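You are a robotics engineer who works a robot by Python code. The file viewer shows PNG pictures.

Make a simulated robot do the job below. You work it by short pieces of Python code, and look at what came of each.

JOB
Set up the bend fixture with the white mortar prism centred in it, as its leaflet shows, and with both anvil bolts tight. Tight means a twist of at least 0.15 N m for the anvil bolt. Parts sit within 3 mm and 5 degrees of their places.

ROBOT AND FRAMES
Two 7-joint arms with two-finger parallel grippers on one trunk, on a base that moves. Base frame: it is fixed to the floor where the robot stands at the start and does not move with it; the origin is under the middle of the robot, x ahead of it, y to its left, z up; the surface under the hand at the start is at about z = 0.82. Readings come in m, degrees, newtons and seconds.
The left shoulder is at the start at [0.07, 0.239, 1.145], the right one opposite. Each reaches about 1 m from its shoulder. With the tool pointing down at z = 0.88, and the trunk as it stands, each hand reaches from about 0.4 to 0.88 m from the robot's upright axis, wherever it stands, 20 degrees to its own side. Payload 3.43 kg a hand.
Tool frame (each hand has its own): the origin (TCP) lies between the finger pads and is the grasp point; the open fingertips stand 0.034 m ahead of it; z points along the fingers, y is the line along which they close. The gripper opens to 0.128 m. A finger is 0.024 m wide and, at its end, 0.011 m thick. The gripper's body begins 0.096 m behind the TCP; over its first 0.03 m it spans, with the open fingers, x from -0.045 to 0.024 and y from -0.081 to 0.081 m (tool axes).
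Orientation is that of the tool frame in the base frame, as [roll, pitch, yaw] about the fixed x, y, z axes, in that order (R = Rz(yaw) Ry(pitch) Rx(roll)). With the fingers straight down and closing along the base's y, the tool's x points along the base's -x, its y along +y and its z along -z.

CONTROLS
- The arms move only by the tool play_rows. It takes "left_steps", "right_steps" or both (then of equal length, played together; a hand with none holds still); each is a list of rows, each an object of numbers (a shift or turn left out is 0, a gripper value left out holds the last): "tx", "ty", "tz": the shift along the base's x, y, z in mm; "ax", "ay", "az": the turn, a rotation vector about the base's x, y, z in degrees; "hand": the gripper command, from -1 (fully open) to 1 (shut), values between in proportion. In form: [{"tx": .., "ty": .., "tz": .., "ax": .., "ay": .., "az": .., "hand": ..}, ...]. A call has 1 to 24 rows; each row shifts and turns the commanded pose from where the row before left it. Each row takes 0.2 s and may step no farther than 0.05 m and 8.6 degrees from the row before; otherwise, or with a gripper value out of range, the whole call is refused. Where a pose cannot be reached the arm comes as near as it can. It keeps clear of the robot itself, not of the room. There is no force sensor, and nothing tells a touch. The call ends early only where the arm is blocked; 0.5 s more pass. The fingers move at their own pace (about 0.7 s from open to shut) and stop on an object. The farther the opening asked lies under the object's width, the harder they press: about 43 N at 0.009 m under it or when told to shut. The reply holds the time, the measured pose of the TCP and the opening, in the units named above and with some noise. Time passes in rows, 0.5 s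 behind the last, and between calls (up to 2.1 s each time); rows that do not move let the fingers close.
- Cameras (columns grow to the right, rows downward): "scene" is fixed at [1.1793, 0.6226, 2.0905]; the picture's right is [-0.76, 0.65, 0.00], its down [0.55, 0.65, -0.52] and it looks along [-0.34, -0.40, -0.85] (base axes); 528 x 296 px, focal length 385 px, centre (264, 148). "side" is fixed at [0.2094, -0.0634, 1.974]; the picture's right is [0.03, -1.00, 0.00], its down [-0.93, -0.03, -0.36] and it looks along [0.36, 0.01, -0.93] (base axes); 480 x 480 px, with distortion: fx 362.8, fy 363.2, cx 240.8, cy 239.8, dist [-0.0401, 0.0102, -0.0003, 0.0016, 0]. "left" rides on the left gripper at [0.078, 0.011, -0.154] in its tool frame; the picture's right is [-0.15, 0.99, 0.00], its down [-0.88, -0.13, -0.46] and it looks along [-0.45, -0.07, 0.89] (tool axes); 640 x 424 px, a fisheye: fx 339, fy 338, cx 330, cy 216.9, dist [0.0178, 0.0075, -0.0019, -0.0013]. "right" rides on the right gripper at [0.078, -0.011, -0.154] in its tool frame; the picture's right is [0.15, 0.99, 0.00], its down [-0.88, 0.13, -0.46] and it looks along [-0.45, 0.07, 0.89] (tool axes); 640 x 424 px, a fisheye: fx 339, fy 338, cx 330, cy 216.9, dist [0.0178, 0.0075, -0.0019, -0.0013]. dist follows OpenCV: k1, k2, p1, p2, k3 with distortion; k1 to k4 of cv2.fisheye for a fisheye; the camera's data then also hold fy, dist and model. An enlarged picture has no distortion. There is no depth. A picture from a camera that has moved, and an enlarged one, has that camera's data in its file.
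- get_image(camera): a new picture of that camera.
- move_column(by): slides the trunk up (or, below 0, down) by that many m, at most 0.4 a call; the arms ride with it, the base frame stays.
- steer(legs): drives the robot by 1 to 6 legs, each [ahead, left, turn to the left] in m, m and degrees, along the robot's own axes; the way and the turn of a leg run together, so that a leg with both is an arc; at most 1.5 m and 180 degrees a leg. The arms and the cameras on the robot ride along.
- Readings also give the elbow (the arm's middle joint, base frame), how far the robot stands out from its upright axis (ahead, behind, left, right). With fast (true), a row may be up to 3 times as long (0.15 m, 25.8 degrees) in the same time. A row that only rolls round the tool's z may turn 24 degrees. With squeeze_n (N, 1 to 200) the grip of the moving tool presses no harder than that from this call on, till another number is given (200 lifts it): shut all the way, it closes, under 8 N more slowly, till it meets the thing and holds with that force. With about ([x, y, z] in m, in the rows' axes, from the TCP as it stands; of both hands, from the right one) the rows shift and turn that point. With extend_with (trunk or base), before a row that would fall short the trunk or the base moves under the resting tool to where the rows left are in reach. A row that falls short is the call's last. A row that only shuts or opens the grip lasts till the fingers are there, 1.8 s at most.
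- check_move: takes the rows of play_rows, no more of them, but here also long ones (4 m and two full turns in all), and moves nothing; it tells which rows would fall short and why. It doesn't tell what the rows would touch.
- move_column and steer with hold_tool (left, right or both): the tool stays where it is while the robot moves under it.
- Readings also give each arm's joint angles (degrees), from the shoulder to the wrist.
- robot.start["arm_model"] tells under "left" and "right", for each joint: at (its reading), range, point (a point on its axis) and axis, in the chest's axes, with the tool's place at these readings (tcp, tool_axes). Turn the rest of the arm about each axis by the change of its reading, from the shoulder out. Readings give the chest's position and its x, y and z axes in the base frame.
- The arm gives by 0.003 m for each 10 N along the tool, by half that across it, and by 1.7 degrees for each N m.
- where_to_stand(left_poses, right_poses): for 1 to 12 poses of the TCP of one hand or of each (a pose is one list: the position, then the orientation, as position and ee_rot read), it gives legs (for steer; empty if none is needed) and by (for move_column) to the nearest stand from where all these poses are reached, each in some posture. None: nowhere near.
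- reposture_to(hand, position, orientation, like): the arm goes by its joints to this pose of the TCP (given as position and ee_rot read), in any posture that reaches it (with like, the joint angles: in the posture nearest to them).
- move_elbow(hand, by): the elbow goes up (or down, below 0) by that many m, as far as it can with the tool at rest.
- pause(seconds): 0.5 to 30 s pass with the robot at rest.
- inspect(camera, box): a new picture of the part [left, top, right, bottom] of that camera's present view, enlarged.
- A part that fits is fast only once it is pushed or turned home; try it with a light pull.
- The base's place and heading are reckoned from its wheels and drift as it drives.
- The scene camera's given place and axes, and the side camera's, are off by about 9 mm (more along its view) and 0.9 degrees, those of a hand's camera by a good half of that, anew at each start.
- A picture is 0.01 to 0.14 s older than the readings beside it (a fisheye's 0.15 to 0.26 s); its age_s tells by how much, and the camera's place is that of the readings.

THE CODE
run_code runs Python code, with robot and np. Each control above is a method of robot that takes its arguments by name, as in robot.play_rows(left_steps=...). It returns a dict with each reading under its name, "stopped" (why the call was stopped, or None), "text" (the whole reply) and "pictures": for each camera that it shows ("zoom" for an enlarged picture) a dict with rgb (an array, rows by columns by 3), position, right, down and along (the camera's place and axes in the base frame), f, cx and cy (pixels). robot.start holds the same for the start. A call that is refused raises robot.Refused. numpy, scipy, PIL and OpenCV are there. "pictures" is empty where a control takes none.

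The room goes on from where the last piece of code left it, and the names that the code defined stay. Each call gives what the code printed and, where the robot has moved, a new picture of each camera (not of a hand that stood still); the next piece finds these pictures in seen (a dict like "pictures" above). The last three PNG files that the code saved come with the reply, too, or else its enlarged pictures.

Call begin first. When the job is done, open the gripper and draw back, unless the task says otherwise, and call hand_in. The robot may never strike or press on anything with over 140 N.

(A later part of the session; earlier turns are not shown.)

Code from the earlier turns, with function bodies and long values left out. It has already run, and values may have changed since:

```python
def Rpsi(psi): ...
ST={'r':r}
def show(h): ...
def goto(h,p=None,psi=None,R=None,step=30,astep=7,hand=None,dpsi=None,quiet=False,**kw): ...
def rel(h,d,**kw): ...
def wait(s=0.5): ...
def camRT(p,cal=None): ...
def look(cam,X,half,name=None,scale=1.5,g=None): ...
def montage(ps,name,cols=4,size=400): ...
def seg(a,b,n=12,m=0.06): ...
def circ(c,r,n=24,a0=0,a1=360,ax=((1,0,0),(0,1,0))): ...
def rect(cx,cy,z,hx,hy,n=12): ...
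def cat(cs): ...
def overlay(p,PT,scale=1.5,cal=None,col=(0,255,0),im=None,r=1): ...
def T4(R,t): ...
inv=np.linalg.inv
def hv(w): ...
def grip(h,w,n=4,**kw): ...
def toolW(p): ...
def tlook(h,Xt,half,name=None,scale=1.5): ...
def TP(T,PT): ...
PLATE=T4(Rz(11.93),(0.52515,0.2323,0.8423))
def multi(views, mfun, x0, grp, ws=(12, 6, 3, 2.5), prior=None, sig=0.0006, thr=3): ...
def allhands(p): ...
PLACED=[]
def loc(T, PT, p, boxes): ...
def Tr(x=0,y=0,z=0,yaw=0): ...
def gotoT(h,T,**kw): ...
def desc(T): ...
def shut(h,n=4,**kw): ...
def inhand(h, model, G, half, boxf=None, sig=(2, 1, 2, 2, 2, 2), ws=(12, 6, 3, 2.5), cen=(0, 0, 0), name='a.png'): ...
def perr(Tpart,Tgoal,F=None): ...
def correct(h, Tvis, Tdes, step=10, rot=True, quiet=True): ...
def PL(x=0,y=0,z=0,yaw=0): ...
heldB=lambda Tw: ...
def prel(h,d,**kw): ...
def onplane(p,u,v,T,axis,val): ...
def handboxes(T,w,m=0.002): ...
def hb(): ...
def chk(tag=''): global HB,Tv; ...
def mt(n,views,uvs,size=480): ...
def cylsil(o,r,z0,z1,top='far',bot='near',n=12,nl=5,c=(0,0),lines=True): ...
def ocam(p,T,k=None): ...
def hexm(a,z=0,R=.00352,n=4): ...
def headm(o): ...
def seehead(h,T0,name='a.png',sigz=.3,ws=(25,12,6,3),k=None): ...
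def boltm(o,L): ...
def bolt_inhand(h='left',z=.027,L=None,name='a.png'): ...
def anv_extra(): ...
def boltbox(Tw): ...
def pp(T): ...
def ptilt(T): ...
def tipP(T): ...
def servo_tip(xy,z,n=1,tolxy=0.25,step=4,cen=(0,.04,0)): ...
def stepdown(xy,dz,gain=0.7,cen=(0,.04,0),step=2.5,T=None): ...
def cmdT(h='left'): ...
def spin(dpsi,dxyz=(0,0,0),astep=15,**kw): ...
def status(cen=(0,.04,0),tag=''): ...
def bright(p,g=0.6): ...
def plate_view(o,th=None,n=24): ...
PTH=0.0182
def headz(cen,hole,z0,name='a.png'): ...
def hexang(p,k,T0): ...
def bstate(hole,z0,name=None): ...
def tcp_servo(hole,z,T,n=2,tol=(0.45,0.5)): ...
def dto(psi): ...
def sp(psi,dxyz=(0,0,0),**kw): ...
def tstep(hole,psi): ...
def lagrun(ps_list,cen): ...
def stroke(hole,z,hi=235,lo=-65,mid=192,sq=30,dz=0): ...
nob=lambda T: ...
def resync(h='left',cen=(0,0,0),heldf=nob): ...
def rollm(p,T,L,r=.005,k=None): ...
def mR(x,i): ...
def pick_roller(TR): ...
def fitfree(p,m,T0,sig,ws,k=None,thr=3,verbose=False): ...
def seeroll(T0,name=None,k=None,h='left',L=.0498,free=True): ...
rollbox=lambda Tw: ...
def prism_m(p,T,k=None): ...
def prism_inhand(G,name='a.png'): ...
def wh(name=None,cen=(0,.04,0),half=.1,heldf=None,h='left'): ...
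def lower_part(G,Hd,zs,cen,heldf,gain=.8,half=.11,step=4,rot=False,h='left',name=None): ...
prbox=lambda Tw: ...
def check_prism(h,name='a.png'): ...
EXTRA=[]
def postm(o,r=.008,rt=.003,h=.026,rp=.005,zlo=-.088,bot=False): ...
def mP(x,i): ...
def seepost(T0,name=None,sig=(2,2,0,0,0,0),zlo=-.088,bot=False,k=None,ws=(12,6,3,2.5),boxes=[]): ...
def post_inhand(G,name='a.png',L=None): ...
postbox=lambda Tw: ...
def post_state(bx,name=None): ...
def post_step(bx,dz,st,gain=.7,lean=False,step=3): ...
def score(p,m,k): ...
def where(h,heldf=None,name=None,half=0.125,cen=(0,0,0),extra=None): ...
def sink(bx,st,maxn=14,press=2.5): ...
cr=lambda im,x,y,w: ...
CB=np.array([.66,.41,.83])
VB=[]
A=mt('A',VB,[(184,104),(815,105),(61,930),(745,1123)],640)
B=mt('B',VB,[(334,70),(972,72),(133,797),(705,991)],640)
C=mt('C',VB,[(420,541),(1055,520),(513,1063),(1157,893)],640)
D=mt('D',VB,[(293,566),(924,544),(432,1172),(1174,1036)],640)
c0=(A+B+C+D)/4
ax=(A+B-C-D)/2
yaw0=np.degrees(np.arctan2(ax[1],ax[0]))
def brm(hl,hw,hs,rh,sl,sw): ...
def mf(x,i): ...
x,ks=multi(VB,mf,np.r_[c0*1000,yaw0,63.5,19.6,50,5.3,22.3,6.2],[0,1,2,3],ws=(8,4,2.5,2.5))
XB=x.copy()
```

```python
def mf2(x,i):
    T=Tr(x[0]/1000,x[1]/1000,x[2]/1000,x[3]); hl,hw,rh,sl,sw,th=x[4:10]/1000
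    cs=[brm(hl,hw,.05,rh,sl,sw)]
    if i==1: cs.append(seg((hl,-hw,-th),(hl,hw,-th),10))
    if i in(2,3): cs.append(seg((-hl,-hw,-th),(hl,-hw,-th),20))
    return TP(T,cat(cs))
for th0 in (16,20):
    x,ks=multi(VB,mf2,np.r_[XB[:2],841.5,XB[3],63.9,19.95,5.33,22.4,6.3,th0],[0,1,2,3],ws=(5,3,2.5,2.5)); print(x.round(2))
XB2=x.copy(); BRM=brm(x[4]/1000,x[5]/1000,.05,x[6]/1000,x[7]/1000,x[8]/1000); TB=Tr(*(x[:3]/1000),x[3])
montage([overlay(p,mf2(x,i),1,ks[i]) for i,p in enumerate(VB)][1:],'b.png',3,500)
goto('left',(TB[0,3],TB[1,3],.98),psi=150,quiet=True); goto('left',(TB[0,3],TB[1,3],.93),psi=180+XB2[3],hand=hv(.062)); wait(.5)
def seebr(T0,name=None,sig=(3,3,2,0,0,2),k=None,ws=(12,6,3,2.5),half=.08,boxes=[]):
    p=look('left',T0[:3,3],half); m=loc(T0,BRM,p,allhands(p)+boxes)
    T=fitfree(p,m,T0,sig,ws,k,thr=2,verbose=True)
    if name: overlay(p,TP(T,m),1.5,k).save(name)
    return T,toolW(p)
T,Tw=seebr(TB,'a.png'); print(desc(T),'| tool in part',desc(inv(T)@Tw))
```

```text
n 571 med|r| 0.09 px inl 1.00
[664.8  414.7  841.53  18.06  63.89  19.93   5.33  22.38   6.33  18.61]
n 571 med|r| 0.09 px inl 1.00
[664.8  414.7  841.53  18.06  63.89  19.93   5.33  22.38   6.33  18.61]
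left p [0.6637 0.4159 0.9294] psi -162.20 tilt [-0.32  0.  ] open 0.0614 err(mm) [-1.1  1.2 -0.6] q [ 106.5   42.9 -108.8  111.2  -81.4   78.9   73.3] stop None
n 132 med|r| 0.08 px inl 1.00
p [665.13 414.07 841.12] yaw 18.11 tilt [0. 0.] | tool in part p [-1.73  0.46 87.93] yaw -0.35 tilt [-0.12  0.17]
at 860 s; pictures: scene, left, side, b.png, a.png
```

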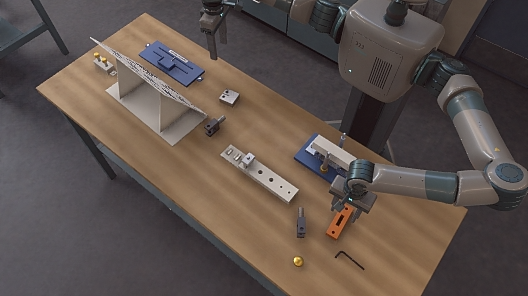

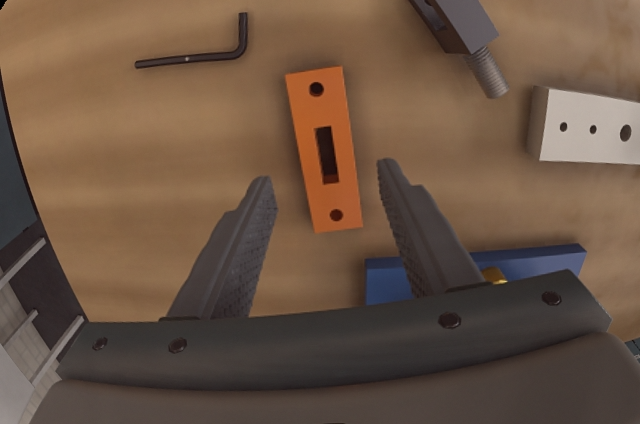

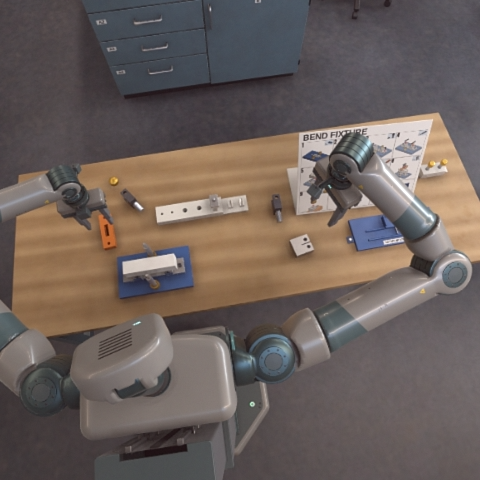

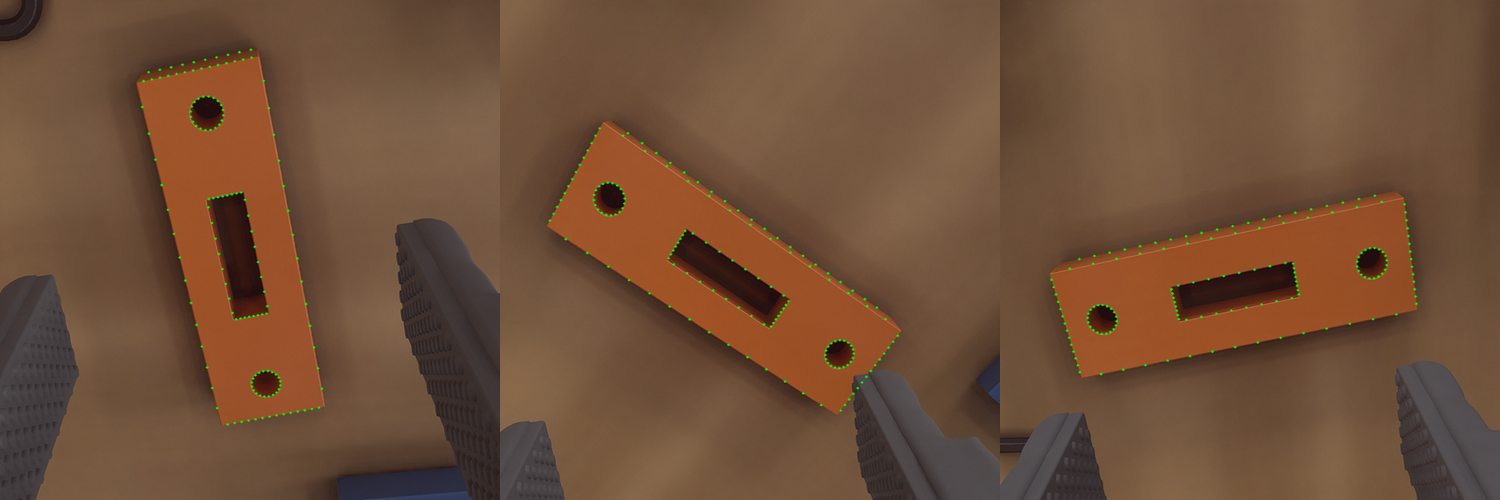

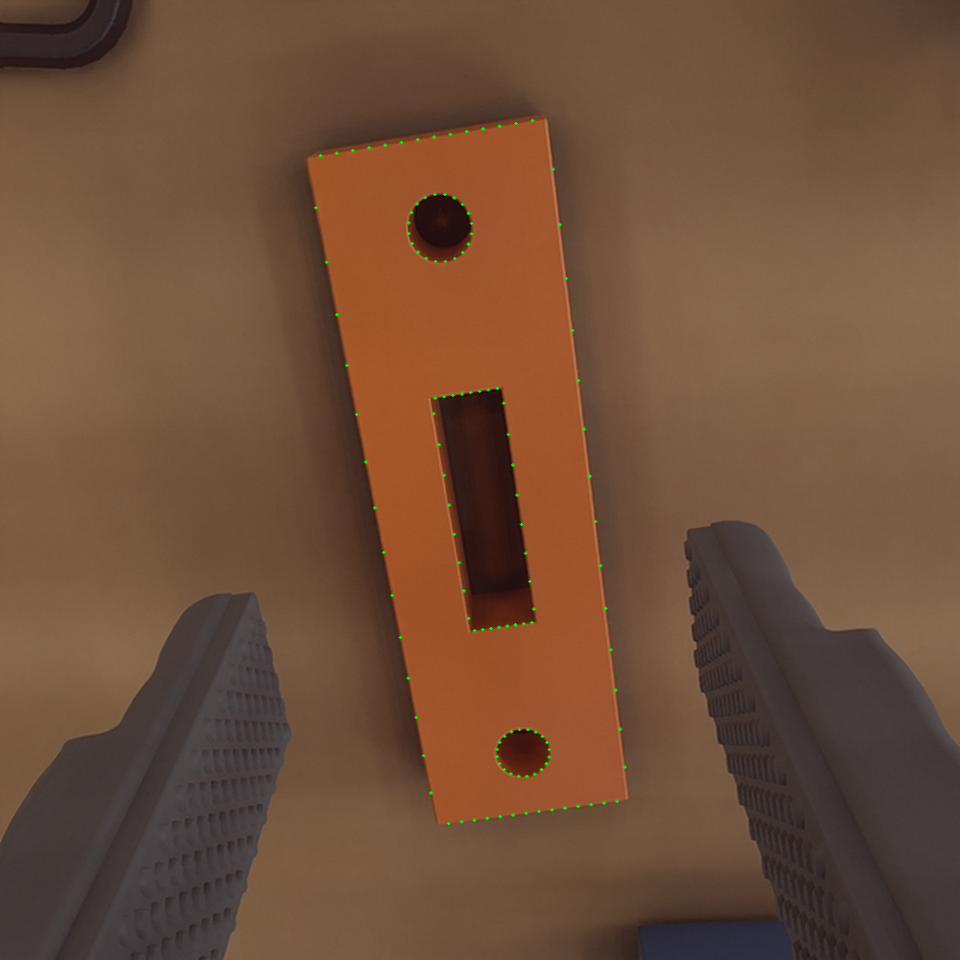

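```python
def todes(T,z,x=0,y=0): return T@Tr(x/1000,y/1000,z/1000)@T4(Rpsi(180),(0,0,0))
correct('left',Tw,todes(T,45),step=20); wait(.5)
T,Tw=seebr(TB); print('tool in part',desc(inv(T)@Tw))
correct('left',Tw,todes(T,22),step=8); wait(.5)
T,Tw=seebr(TB); print('tool in part',desc(inv(T)@Tw))
correct('left',Tw,todes(T,18),step=3,rot=False); wait(.5)
T,Tw=seebr(TB,'a.png'); print('tool in part',desc(inv(T)@Tw)); show('left')
```

```text
n 132 med|r| 0.10 px inl 1.00
tool in part p [-0.32  0.15 45.75] yaw 0.13 tilt [0.35 0.06]
n 132 med|r| 0.10 px inl 1.00
tool in part p [ 0.71 -0.46 21.36] yaw 0.14 tilt [-0.04 -0.14]
n 132 med|r| 0.09 px inl 1.00
tool in part p [ 0.11 -0.19 18.  ] yaw 0.15 tilt [-0.11 -0.15]
left p [0.6652 0.4153 0.8589] psi -161.80 tilt [-0.03 -0.22] open 0.0614 err(mm) [-0.92  0.33 -1.06] q [ 100.2   42.2 -111.5  110.7  -88.    73.4   74.9] stop None
at 865 s; pictures: scene, left, side, a.png
```

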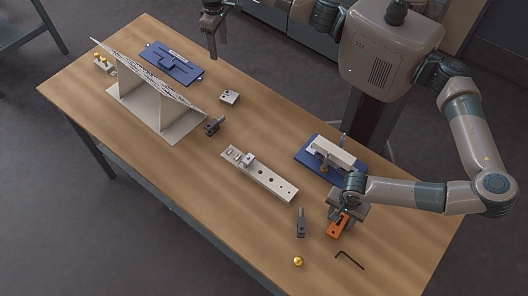

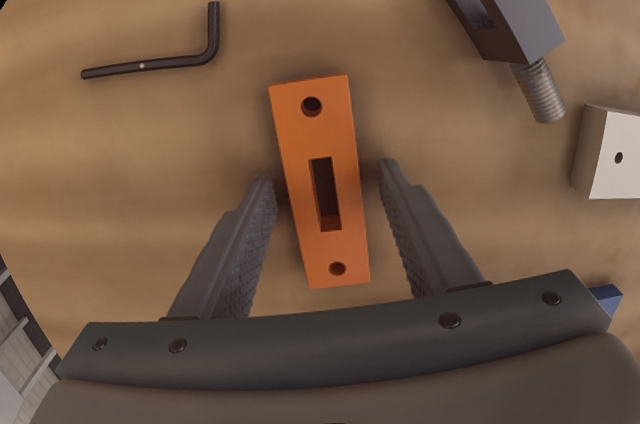

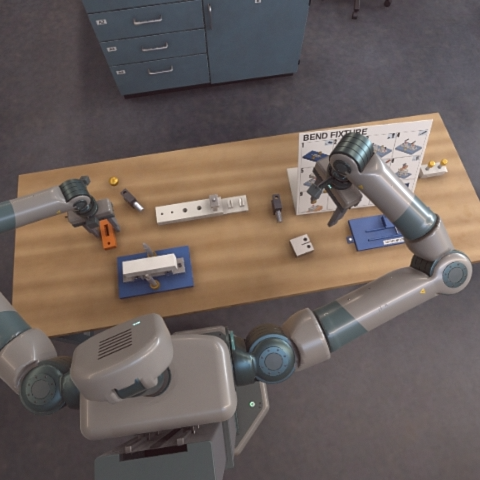

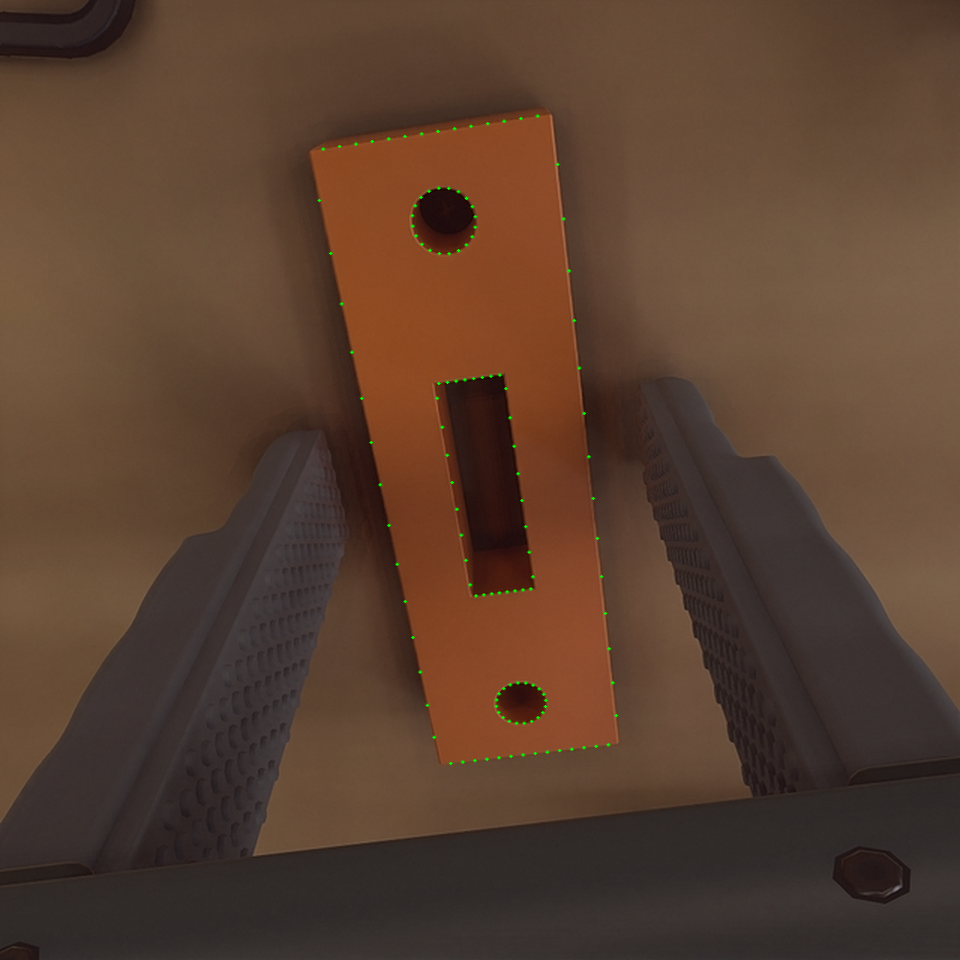

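```python
HBr=inv(Tw)@T
shut('left',5,squeeze_n=35); show('left')
HBr=inhand('left',BRM,HBr,.08,name=None)
rel('left',(0,0,15),step=5); wait(.5)
HBr=inhand('left',BRM,HBr,.08,name='a.png')
```

```text
left p [0.6653 0.4152 0.8592] psi -161.80 tilt [-0.09 -0.03] open 0.0398 err(mm) [-0.82  0.23 -0.76] q [ 100.2   42.1 -111.5  110.6  -88.    73.6   74.9] stop None
n 125 med|r| 0.10 px inl 1.00
tool in part: p [-0.1  -0.02 18.46] yaw -0.14 tilt [-0.04  0.07]
left p [0.6654 0.4162 0.8737] psi -161.80 tilt [-0.35  0.1 ] open 0.0398 err(mm) [-0.72  1.23 -1.26] q [ 101.4   42.4 -110.8  111.   -86.7   74.9   74.8] stop None
n 125 med|r| 0.13 px inl 1.00
tool in part: p [-0.11  0.02 18.52] yaw -0.15 tilt [0.03 0.1 ]
at 869 s; pictures: scene, left, side, a.png
```

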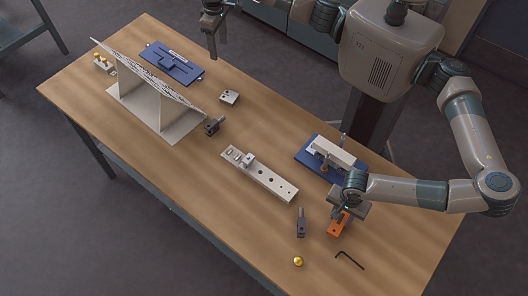

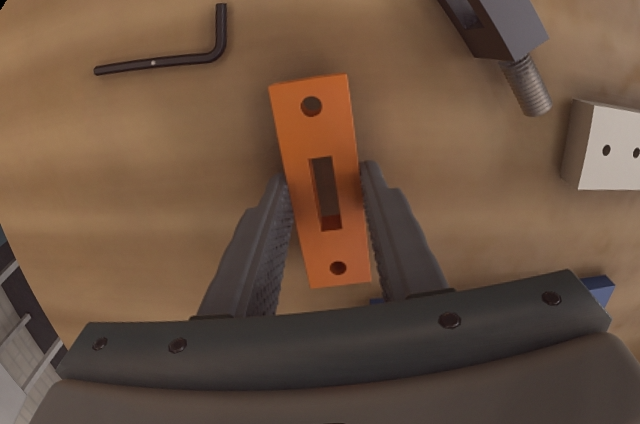

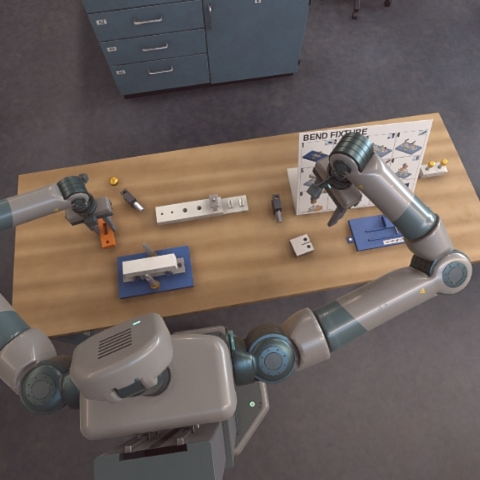

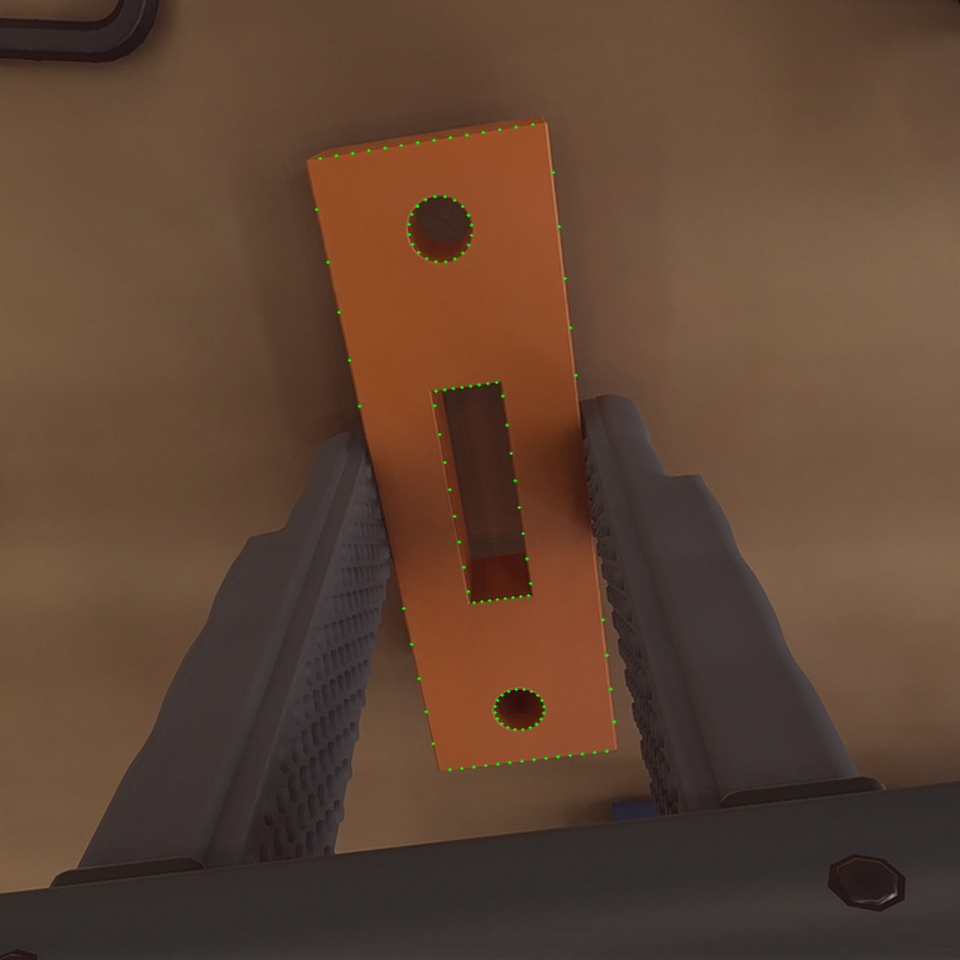

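```python
GBR=PL(0,0,119.5)
brbox=lambda Tw:[(Tw@HBr,(-.066,-.022,-.022),(.066,.022,.001))]
goto('left',(None,None,1.06),step=25,quiet=True)
Tg=Tr(0,0,.07)@GBR@inv(HBr); print(Tg[:3,3])
goto('left',(Tg[0,3],Tg[1,3],1.06),R=Tg[:3,:3],step=25); gotoT('left',Tg,step=10); wait(.5)
HBr=inhand('left',BRM,HBr,.08,name=None)
T,s_=wh('a.png',cen=(.01,0,0.02),half=.135,heldf=brbox); print(perr(T@HBr,GBR),s_,pp(cmdT())-pp(T))
```

```text
[0.525  0.2323 1.0503]
left p [0.523  0.2334 1.0589] psi -168.70 tilt [0.1  0.53] open 0.0398 err(mm) [-2.04  1.1  -1.1 ] q [121.7  25.7 -97.  129.6 -63.5  78.5 100.6] stop None
left p [0.5235 0.2335 1.0495] psi -168.60 tilt [0.12 0.43] open 0.0398 err(mm) [-1.54  1.2  -0.82] q [121.   25.7 -97.7 130.1 -64.7  77.8 101.2] stop None
n 121 med|r| 0.17 px inl 0.96
tool in part: p [-0.11 -0.02 18.4 ] yaw -0.15 tilt [-0.05  0.04]
(array([-2.6383,  0.7194, 69.694 ]), array([ 0.2855, -0.4439, -0.4841])) fit 59/59 [ 2.7863 -0.5908  0.4268]
at 874 s; pictures: scene, left, side, a.png
```

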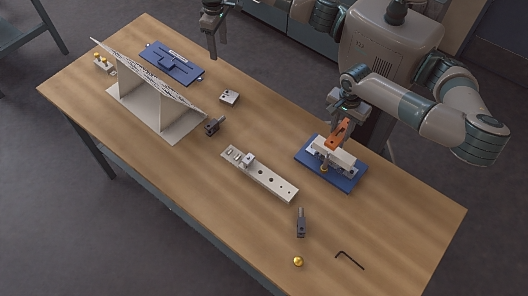

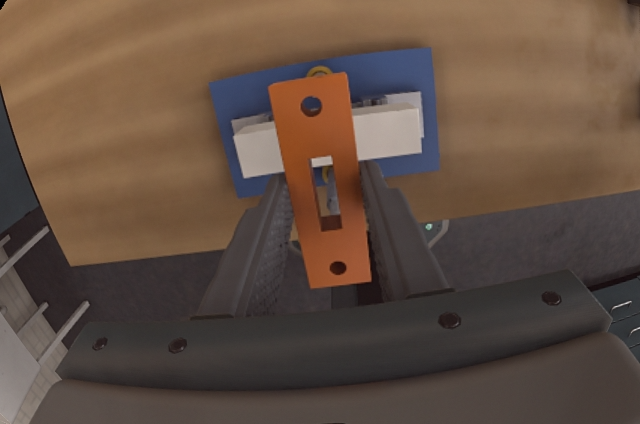

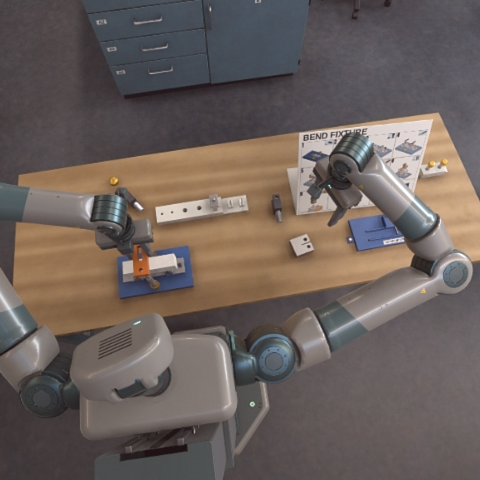

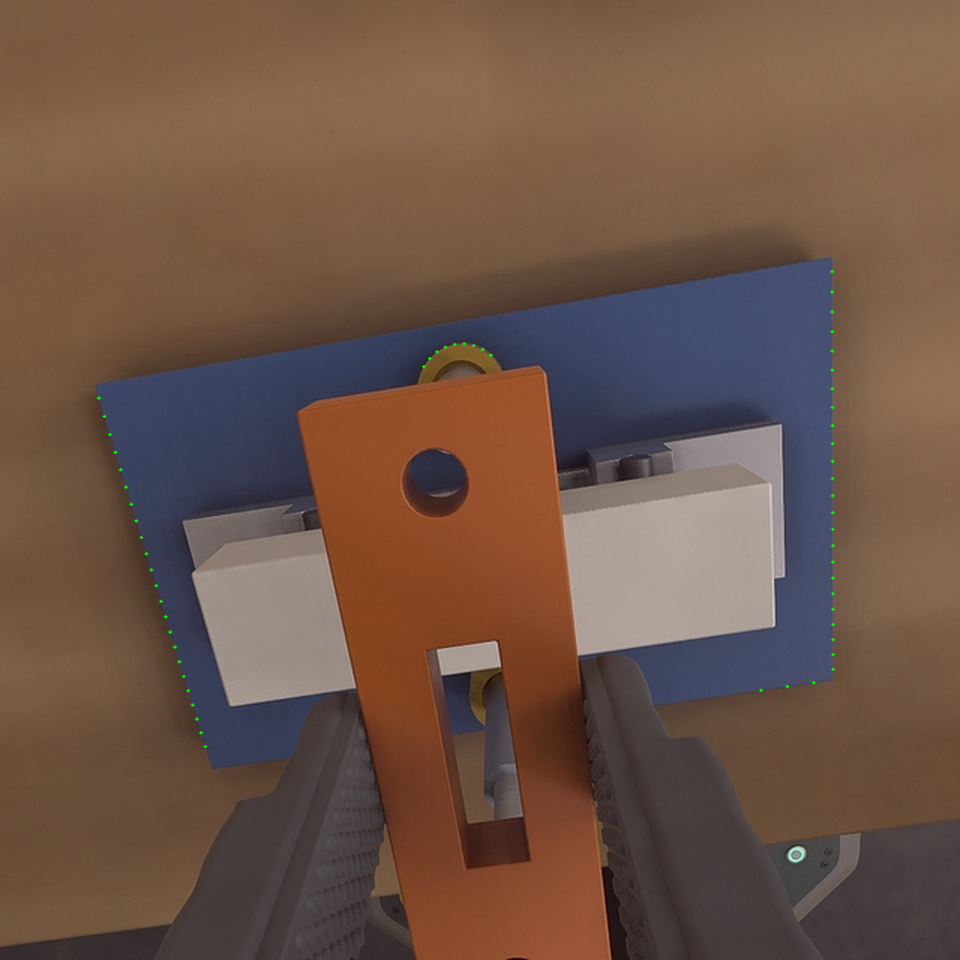

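```python
print([j['range'] for j in robot.start['arm_model']['left']['joints']] if 'joints' in robot.start['arm_model']['left'] else robot.start['arm_model']['left'])
print(pp(T4(np.eye(3),camRT(*ST['vp'])[1])))
```

```text
{'at': [96.32, 47.9, -72.14, 99.68, -81.68, 111.27, -125.93], 'range': [[-66.0, 170.0], [-23.0, 147.0], [-147.0, 147.0], [2.0, 144.0], [-164.0, 164.0], [-115.0, 115.0], [-172.0, 172.0]], 'point': [[0.0652, 0.1626, 0.0007], [0.0652, 0.2387, 0.0008], [0.1508, 0.3341, 0.0107], [0.3722, 0.5357, 0.0464], [0.456, 0.4749, 0.0905], [0.5808, 0.3023, 0.1744], [0.5812, 0.3023, 0.1194]], 'axis': [[0.0, -1.0, -0.0006], [-0.1143, -0.0006, 0.9934], [-0.666, -0.742, -0.0771], [0.3349, -0.205, -0.9197], [-0.545, 0.754, -0.3666], [0.809, 0.5878, 0.0062], [-0.0074, -0.0004, 1.0]], 'slides': [False, False, False, False, False, False, False], 'tcp': [0.5825, 0.3024, -0.0616], 'tool_axes': [[-1.0, -0.0012, -0.0074], [-0.0012, 1.0, 0.0004], [0.0074, 0.0004, -1.0]]}
[ 70.37   -12.8283 361.9232]
at 874 s; pictures: none, as the robot has not moved
```

```python
def plate_view(o,th=None,n=24):
    th=PTH if th is None else th
    o=(inv(PLATE)@np.r_[o,1])[:3]; hx,hy=.07,.12; cs=[]
    for ax,s,h in((0,-1,hx),(0,1,hx),(1,-1,hy),(1,1,hy)):
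        a,b=((s*hx,-hy),(s*hx,hy)) if ax==0 else ((-hx,s*hy),(hx,s*hy))
        out=s*o[ax]-h
        z=0 if out<=0 else -th
        cs.append(seg(a+(z,),b+(z,),n,.03))
    cs+=[circ((0,s*.086,0),.0042,16) for s in(-1,1)]+[circ((s*.05,0,.022),.014,30) for s in(-1,1)]+rect(0,0,.0072,.006,.025,6)
    return cat(cs)
T=lower_part(GBR,HBr,[55,42],(.01,0,.02),brbox,gain=.9,half=.135,step=5,rot=True)
T=lower_part(GBR,HBr,[35,30],(.01,0,.02),brbox,gain=.7,half=.135,step=4,rot=False,name='a.png')
p=tlook('left',(HBr@[.05,0,0,1])[:3],.02,'b.png')
```

```text
start (array([-2.7372,  0.8155, 69.6987]), array([ 0.2613, -0.483 , -0.4572])) fit 83/83
55 (array([-0.0907, -1.5727, 55.2159]), array([0.1303, 0.0084, 0.0446])) cmd-vis [2.7 1.  0.2] fit 77/80
42 (array([ 1.2761, -0.5831, 41.2072]), array([0.1562, 0.0808, 0.0474])) cmd-vis [1.4 1.5 1. ] fit 76/79
start (array([ 1.2999, -0.5563, 41.2131]), array([0.1493, 0.089 , 0.0449])) fit 78/79
35 (array([-0.2308,  0.5734, 35.4799]), array([-0.016 , -0.0226,  0.0327])) cmd-vis [2.  0.7 0.5] fit 80/81
30 (array([-0.188 ,  1.035 , 29.8642]), array([ 0.0143, -0.0002,  0.0529])) cmd-vis [ 2.1 -0.2  0.6] fit 80/81
at 880 s; pictures: scene, left, side, a.png, b.png
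```

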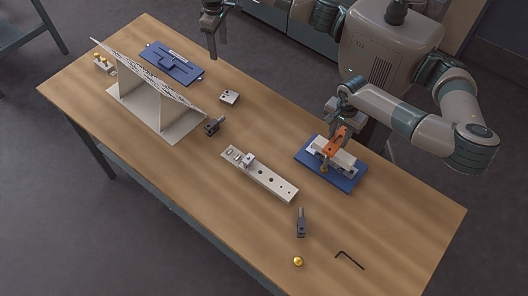

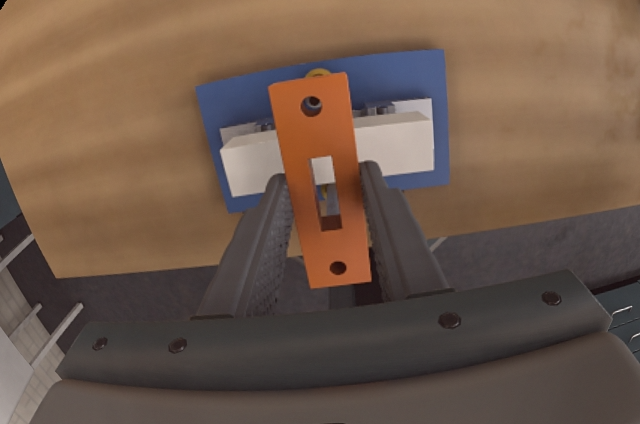

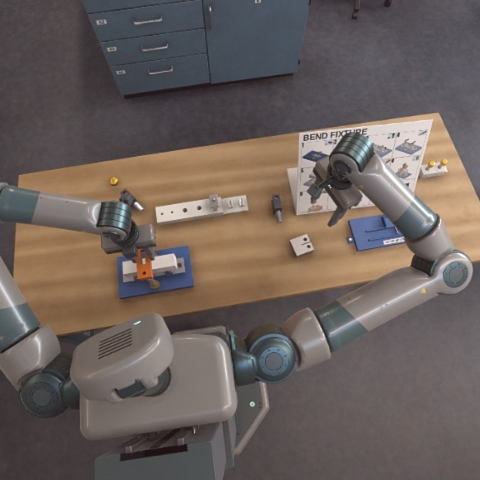

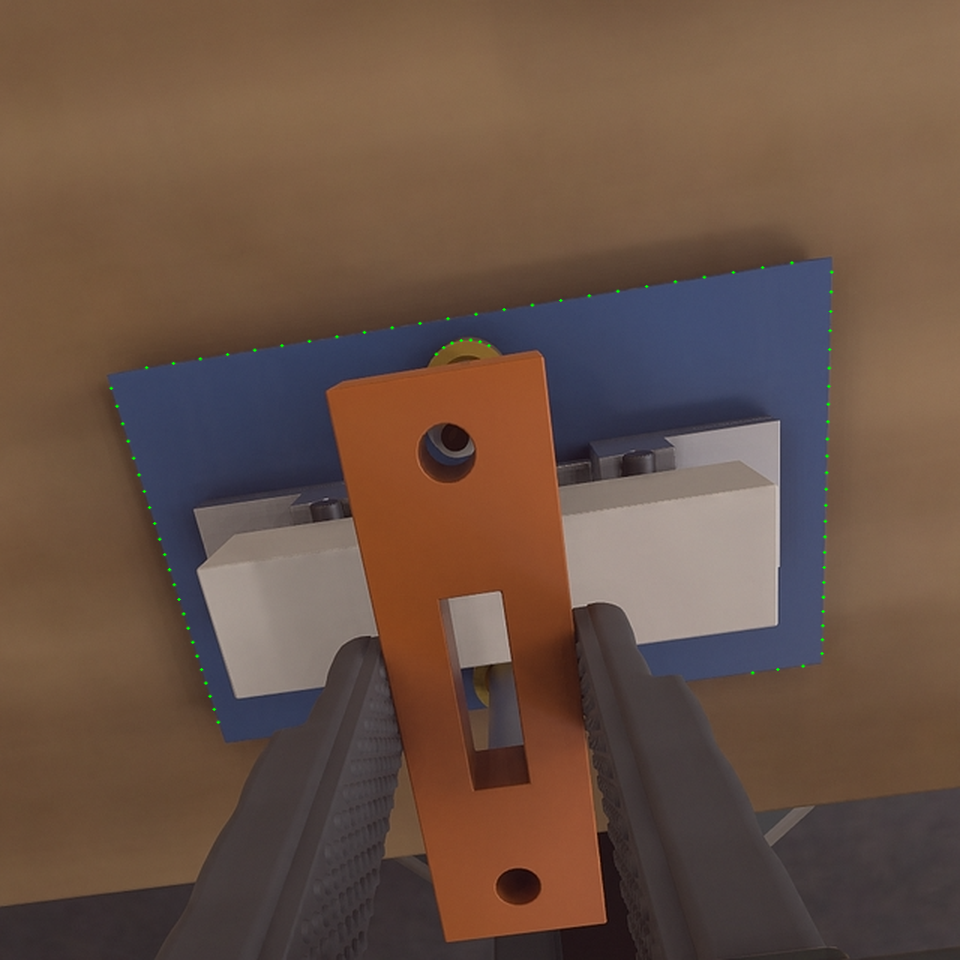

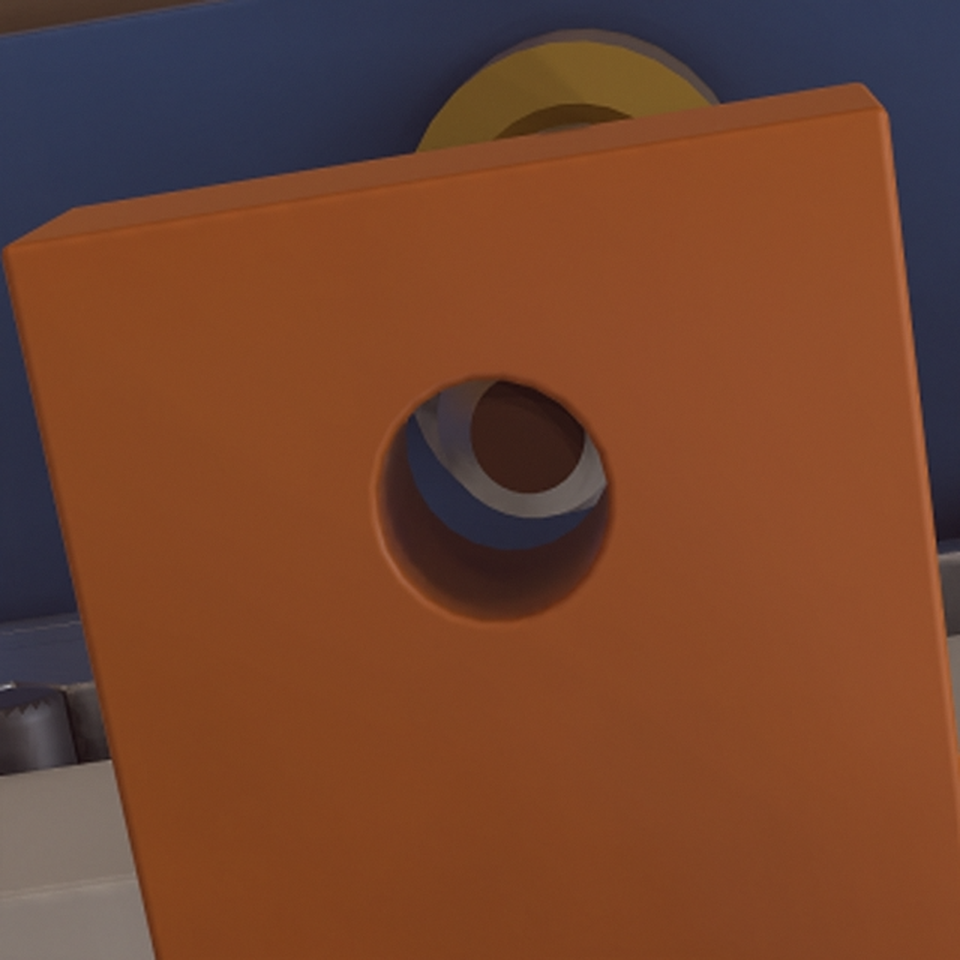

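```python
T=lower_part(GBR,HBr,[27,24.5,22,19.5,17],(.01,0,.02),brbox,gain=.6,half=.135,step=2,rot=False)
H2=inhand('left',BRM,HBr,.08,name='a.png')
p=tlook('left',(HBr@[.05,0,0,1])[:3],.02,'b.png')
```

```text
start (array([-0.161 ,  1.0427, 29.869 ]), array([0.0113, 0.0089, 0.0551])) fit 80/81
27 (array([ 0.4916,  0.0455, 27.2496]), array([0.0428, 0.0579, 0.0545])) cmd-vis [1.5 0.2 0.4] fit 77/79
24.5 (array([ 0.101 ,  0.3176, 24.5538]), array([-0.0123,  0.0445,  0.0635])) cmd-vis [ 1.6 -0.1  0.3] fit 81/81
22 (array([-0.9363, -0.5131, 21.8054]), array([0.0562, 0.0486, 0.0412])) cmd-vis [2.6 0.5 0.5] fit 81/81
19.5 (array([ 0.1697, -0.6604, 19.0931]), array([0.0468, 0.0348, 0.0412])) cmd-vis [2.1 1.  0.9] fit 79/79
17 (array([ 0.1357,  0.1499, 17.1997]), array([0.025 , 0.0465, 0.0365])) cmd-vis [2.  0.6 0.7] fit 79/79
n 120 med|r| 0.14 px inl 1.00
tool in part: p [-0.1  -0.01 18.41] yaw -0.15 tilt [-0.05  0.03]
at 886 s; pictures: scene, left, side, a.png, b.png
```

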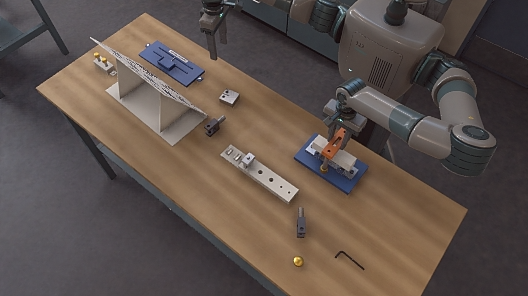

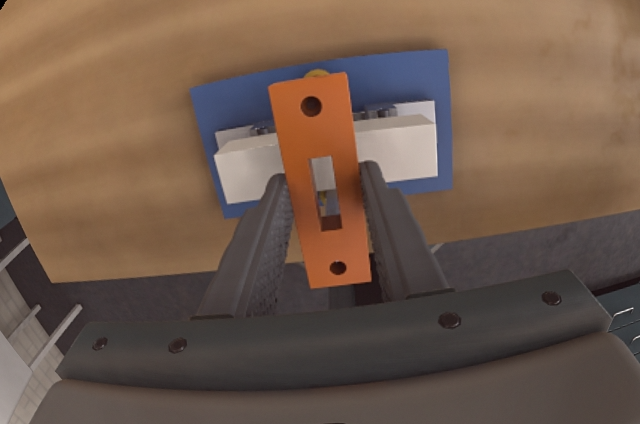

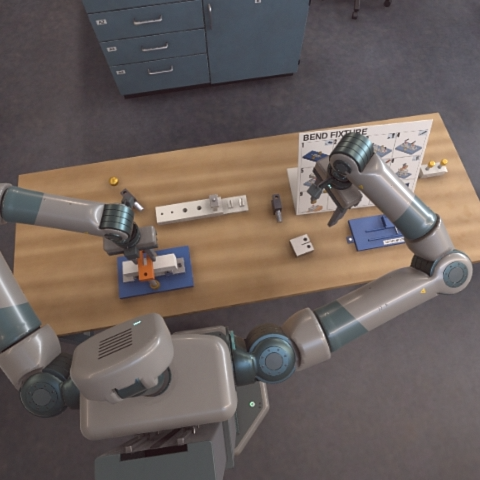

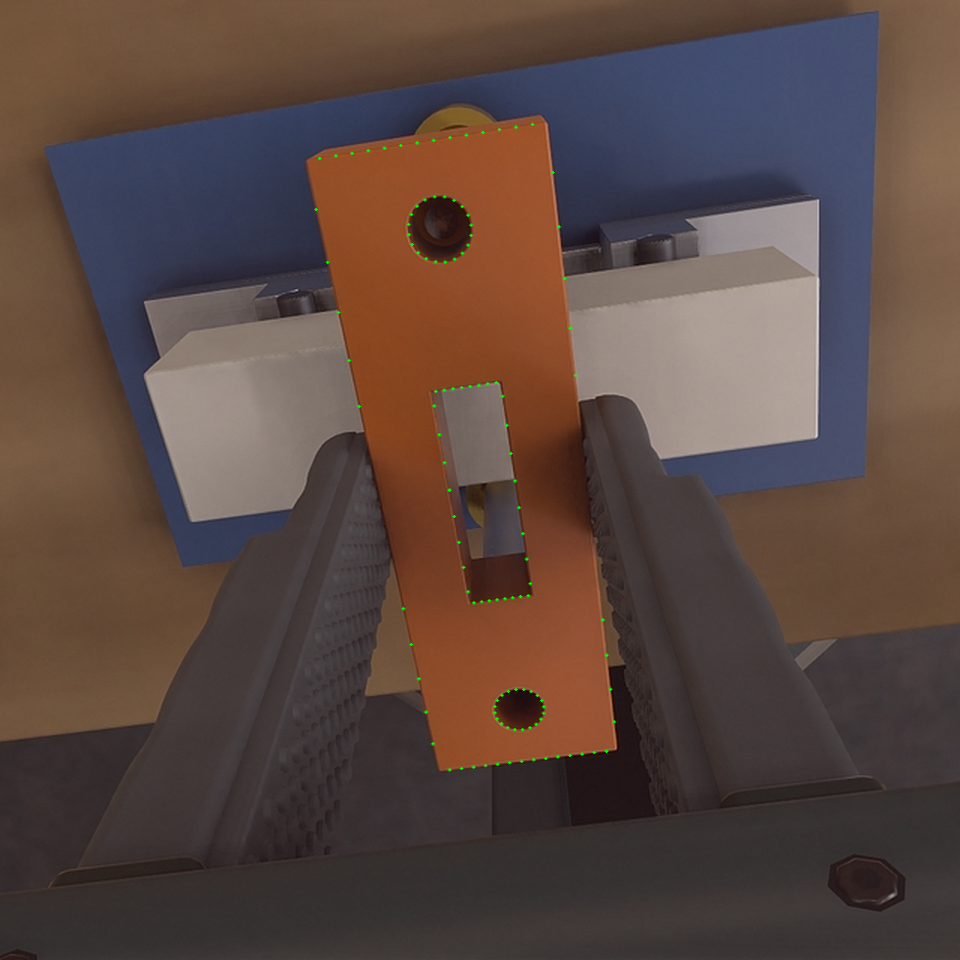

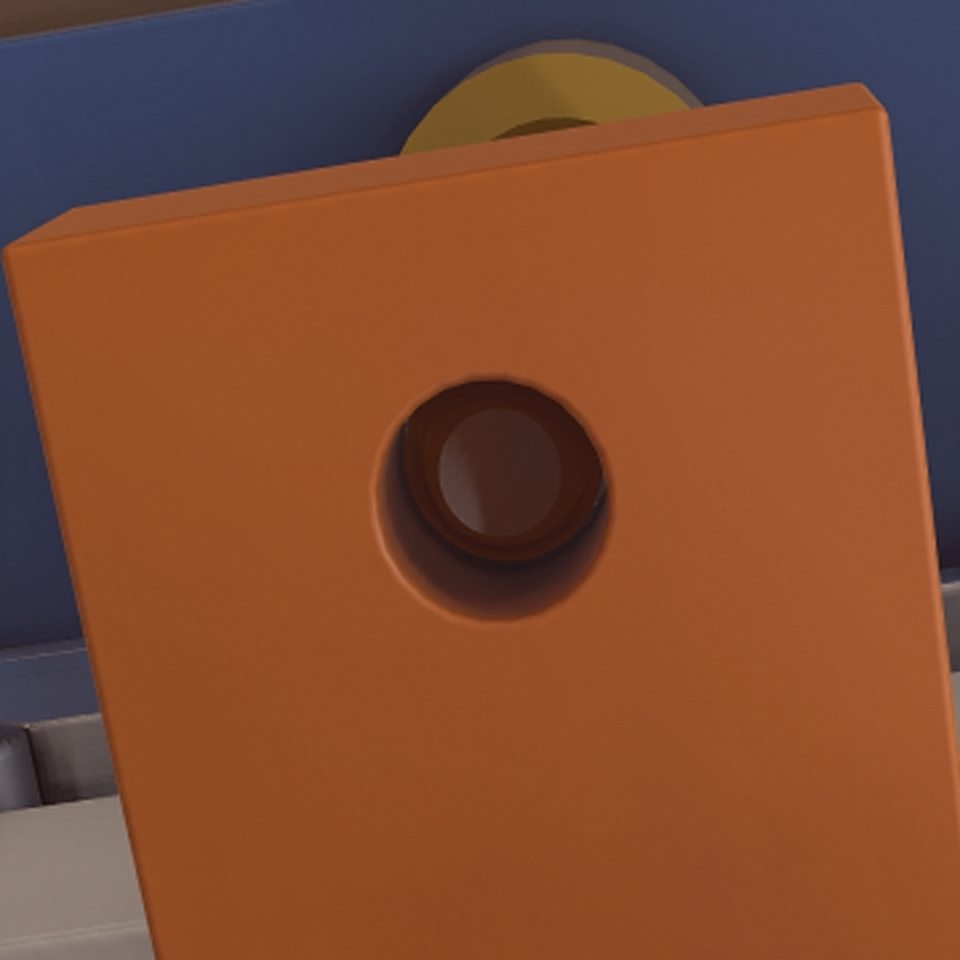

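```python
def sinkpart(G,Hd,heldf,cen=(.01,0,.02),half=.135,maxn=12,gain=.3,fine=5,big=3.5,h='left'):
    T,s_=wh(cen=cen,heldf=heldf,half=half,h=h); d,a=perr(T@Hd,G)
    for i in range(maxn):
        dz=big if d[2]>fine+big-2 else 2
        prel(h,np.r_[-d[:2]*gain,-dz],step=2); wait(.5)
        T,s_=wh(cen=cen,heldf=heldf,half=half,h=h); d2,a=perr(T@Hd,G); print(d2.round(2),a.round(2),'cmd-vis',(pp(cmdT(h))-pp(T)).round(1),s_)
        stop=d[2]-d2[2]<.4*dz; d=d2
        if stop: break
    return T
T=sinkpart(GBR,HBr,brbox)
H2=inhand('left',BRM,HBr,.08,name='a.png'); print(perr(T@H2,GBR))
```

```text
[ 0.8  -0.34 14.31] [0.12 0.08 0.04] cmd-vis [1.3 1.  0.1] fit 77/78
[ 0.73  0.57 11.15] [0.05 0.11 0.05] cmd-vis [ 1.1  0.2 -0.2] fit 78/79
[0.31 0.32 6.74] [0.03 0.07 0.05] cmd-vis [1.3 0.3 0.7] fit 79/79
[-0.61  0.37  3.83] [0.04 0.08 0.04] cmd-vis [2.1 0.1 0.1] fit 78/79
[-0.21  0.91  1.4 ] [0.01 0.13 0.05] cmd-vis [ 1.9 -0.5  0.5] fit 76/78
[0.08 0.5  0.69] [ 0.01 -0.14  0.02] cmd-vis [ 1.7 -0.4 -0.7] fit 79/79
n 114 med|r| 0.33 px inl 0.82
tool in part: p [-1.22  0.24 15.47] yaw 0.04 tilt [-1.14 -0.14]
(array([1.4727, 0.2827, 3.6605]), array([ 0.1844, -1.232 , -0.1642]))
at 893 s; pictures: scene, left, side, a.png
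```

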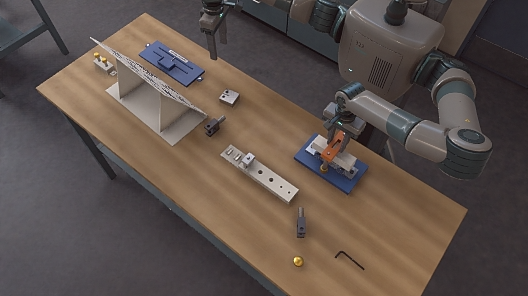

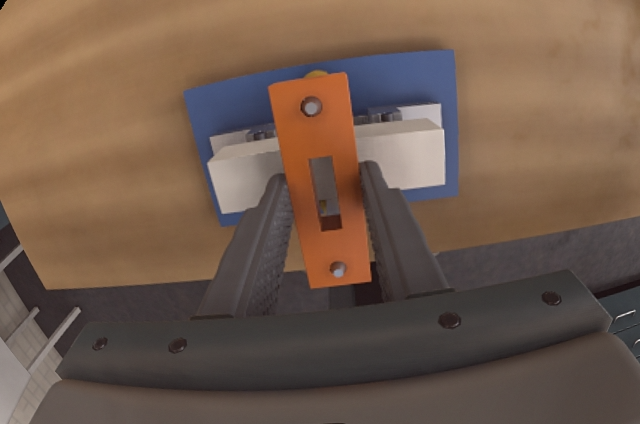

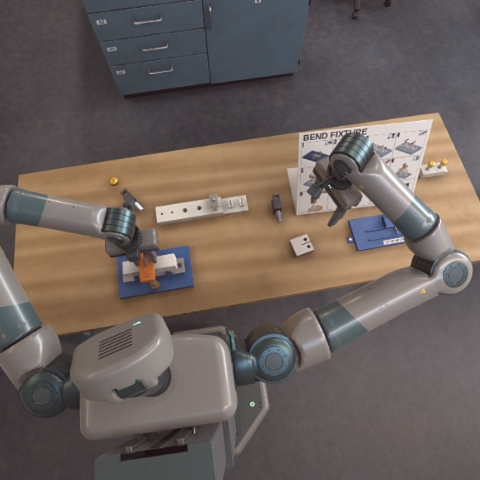

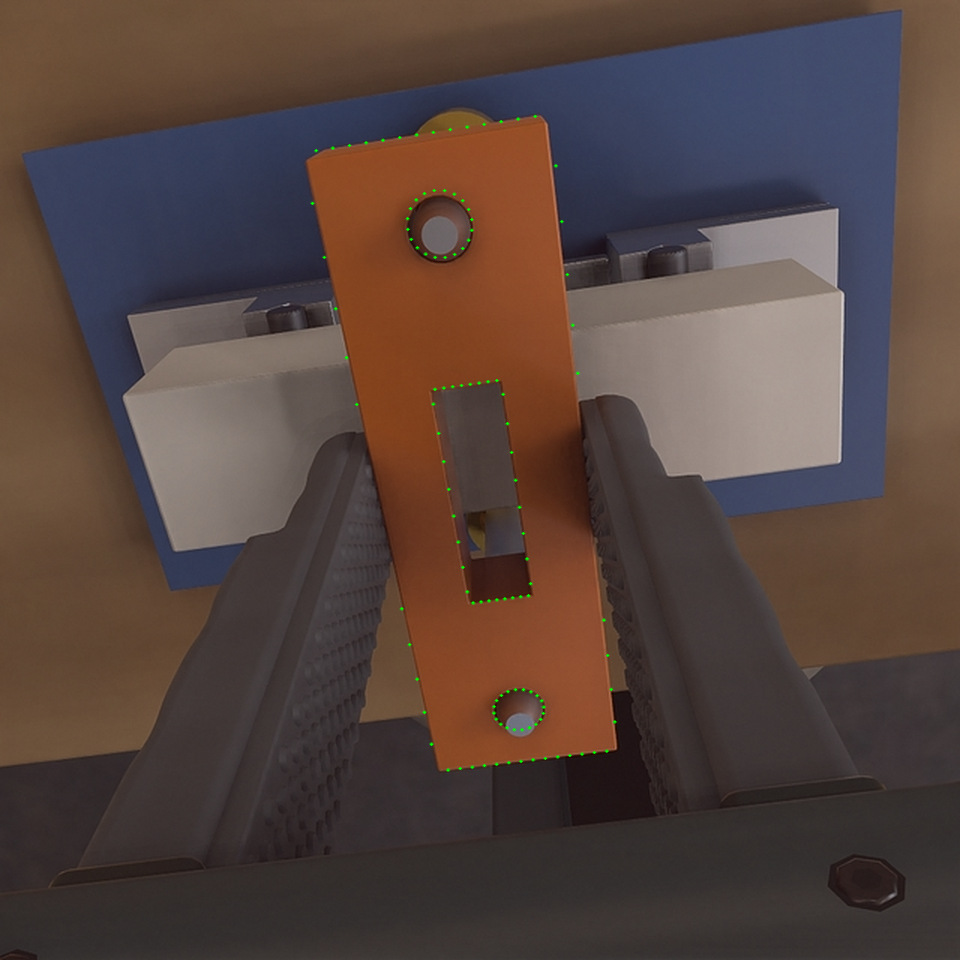

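```python
GBR=PL(0,0,120)
prel('left',(0,0,-2.5),step=1); wait(.5)
T,s_=wh(cen=(.01,0,.02),heldf=brbox,half=.135); H2=inhand('left',BRM,HBr,.08,ws=(3,2.5,2.5),name=None); print(perr(T@H2,GBR),(pp(cmdT())-pp(T)).round(1),s_)
prel('left',(0,0,3.5),step=2); grip('left',.058); rel('left',(0,0,50),step=10); wait(.5)
PLACED.append((GBR,(-.066,-.022,-.022),(.066,.022,.001)))
T,s_=wh(cen=(.01,0,.02),heldf=nob,half=.135); p,k=ST['vp']
m=loc(GBR,BRM,p,allhands(p)); TBf=fitfree(p,m,GBR,(2,2,2,1,1,1),(4,2.5,2.5),k,verbose=True); print(perr(TBf,GBR),s_)
overlay(p,TP(TBf,m),1.5,k).save('a.png')
print(EXTRA); EXTRA.append(PLACED[-1]); check_prism('left','b.png')
```

```text
n 113 med|r| 0.18 px inl 0.90
tool in part: p [-0.28 -0.04 18.15] yaw -0.09 tilt [-0.08 -0.11]
(array([ 0.5785, -0.0415,  0.4275]), array([ 0.2859, -0.0539, -0.0198])) [ 1.4  0.3 -3.2] fit 75/77
left p [0.5264 0.2337 1.032 ] psi -168.10 tilt [-0.47 -0.2 ] open 0.0579 err(mm) [-0.35  0.97  0.85] q [119.2  25.7 -99.1 130.4 -66.7  76.5 101.7] stop None
n 123 med|r| 0.18 px inl 0.90
(array([0.3867, 0.1549, 0.3131]), array([-0.2206,  0.0038,  0.3378])) fit 75/76
[]
n 56 med|r| 0.09 px inl 1.00
prism error (array([ 0.0634, -0.2489, -0.5068]), array([0.    , 0.    , 0.0132])) fit 74/76
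at 898 s; pictures: scene, left, side, a.png, b.png
```

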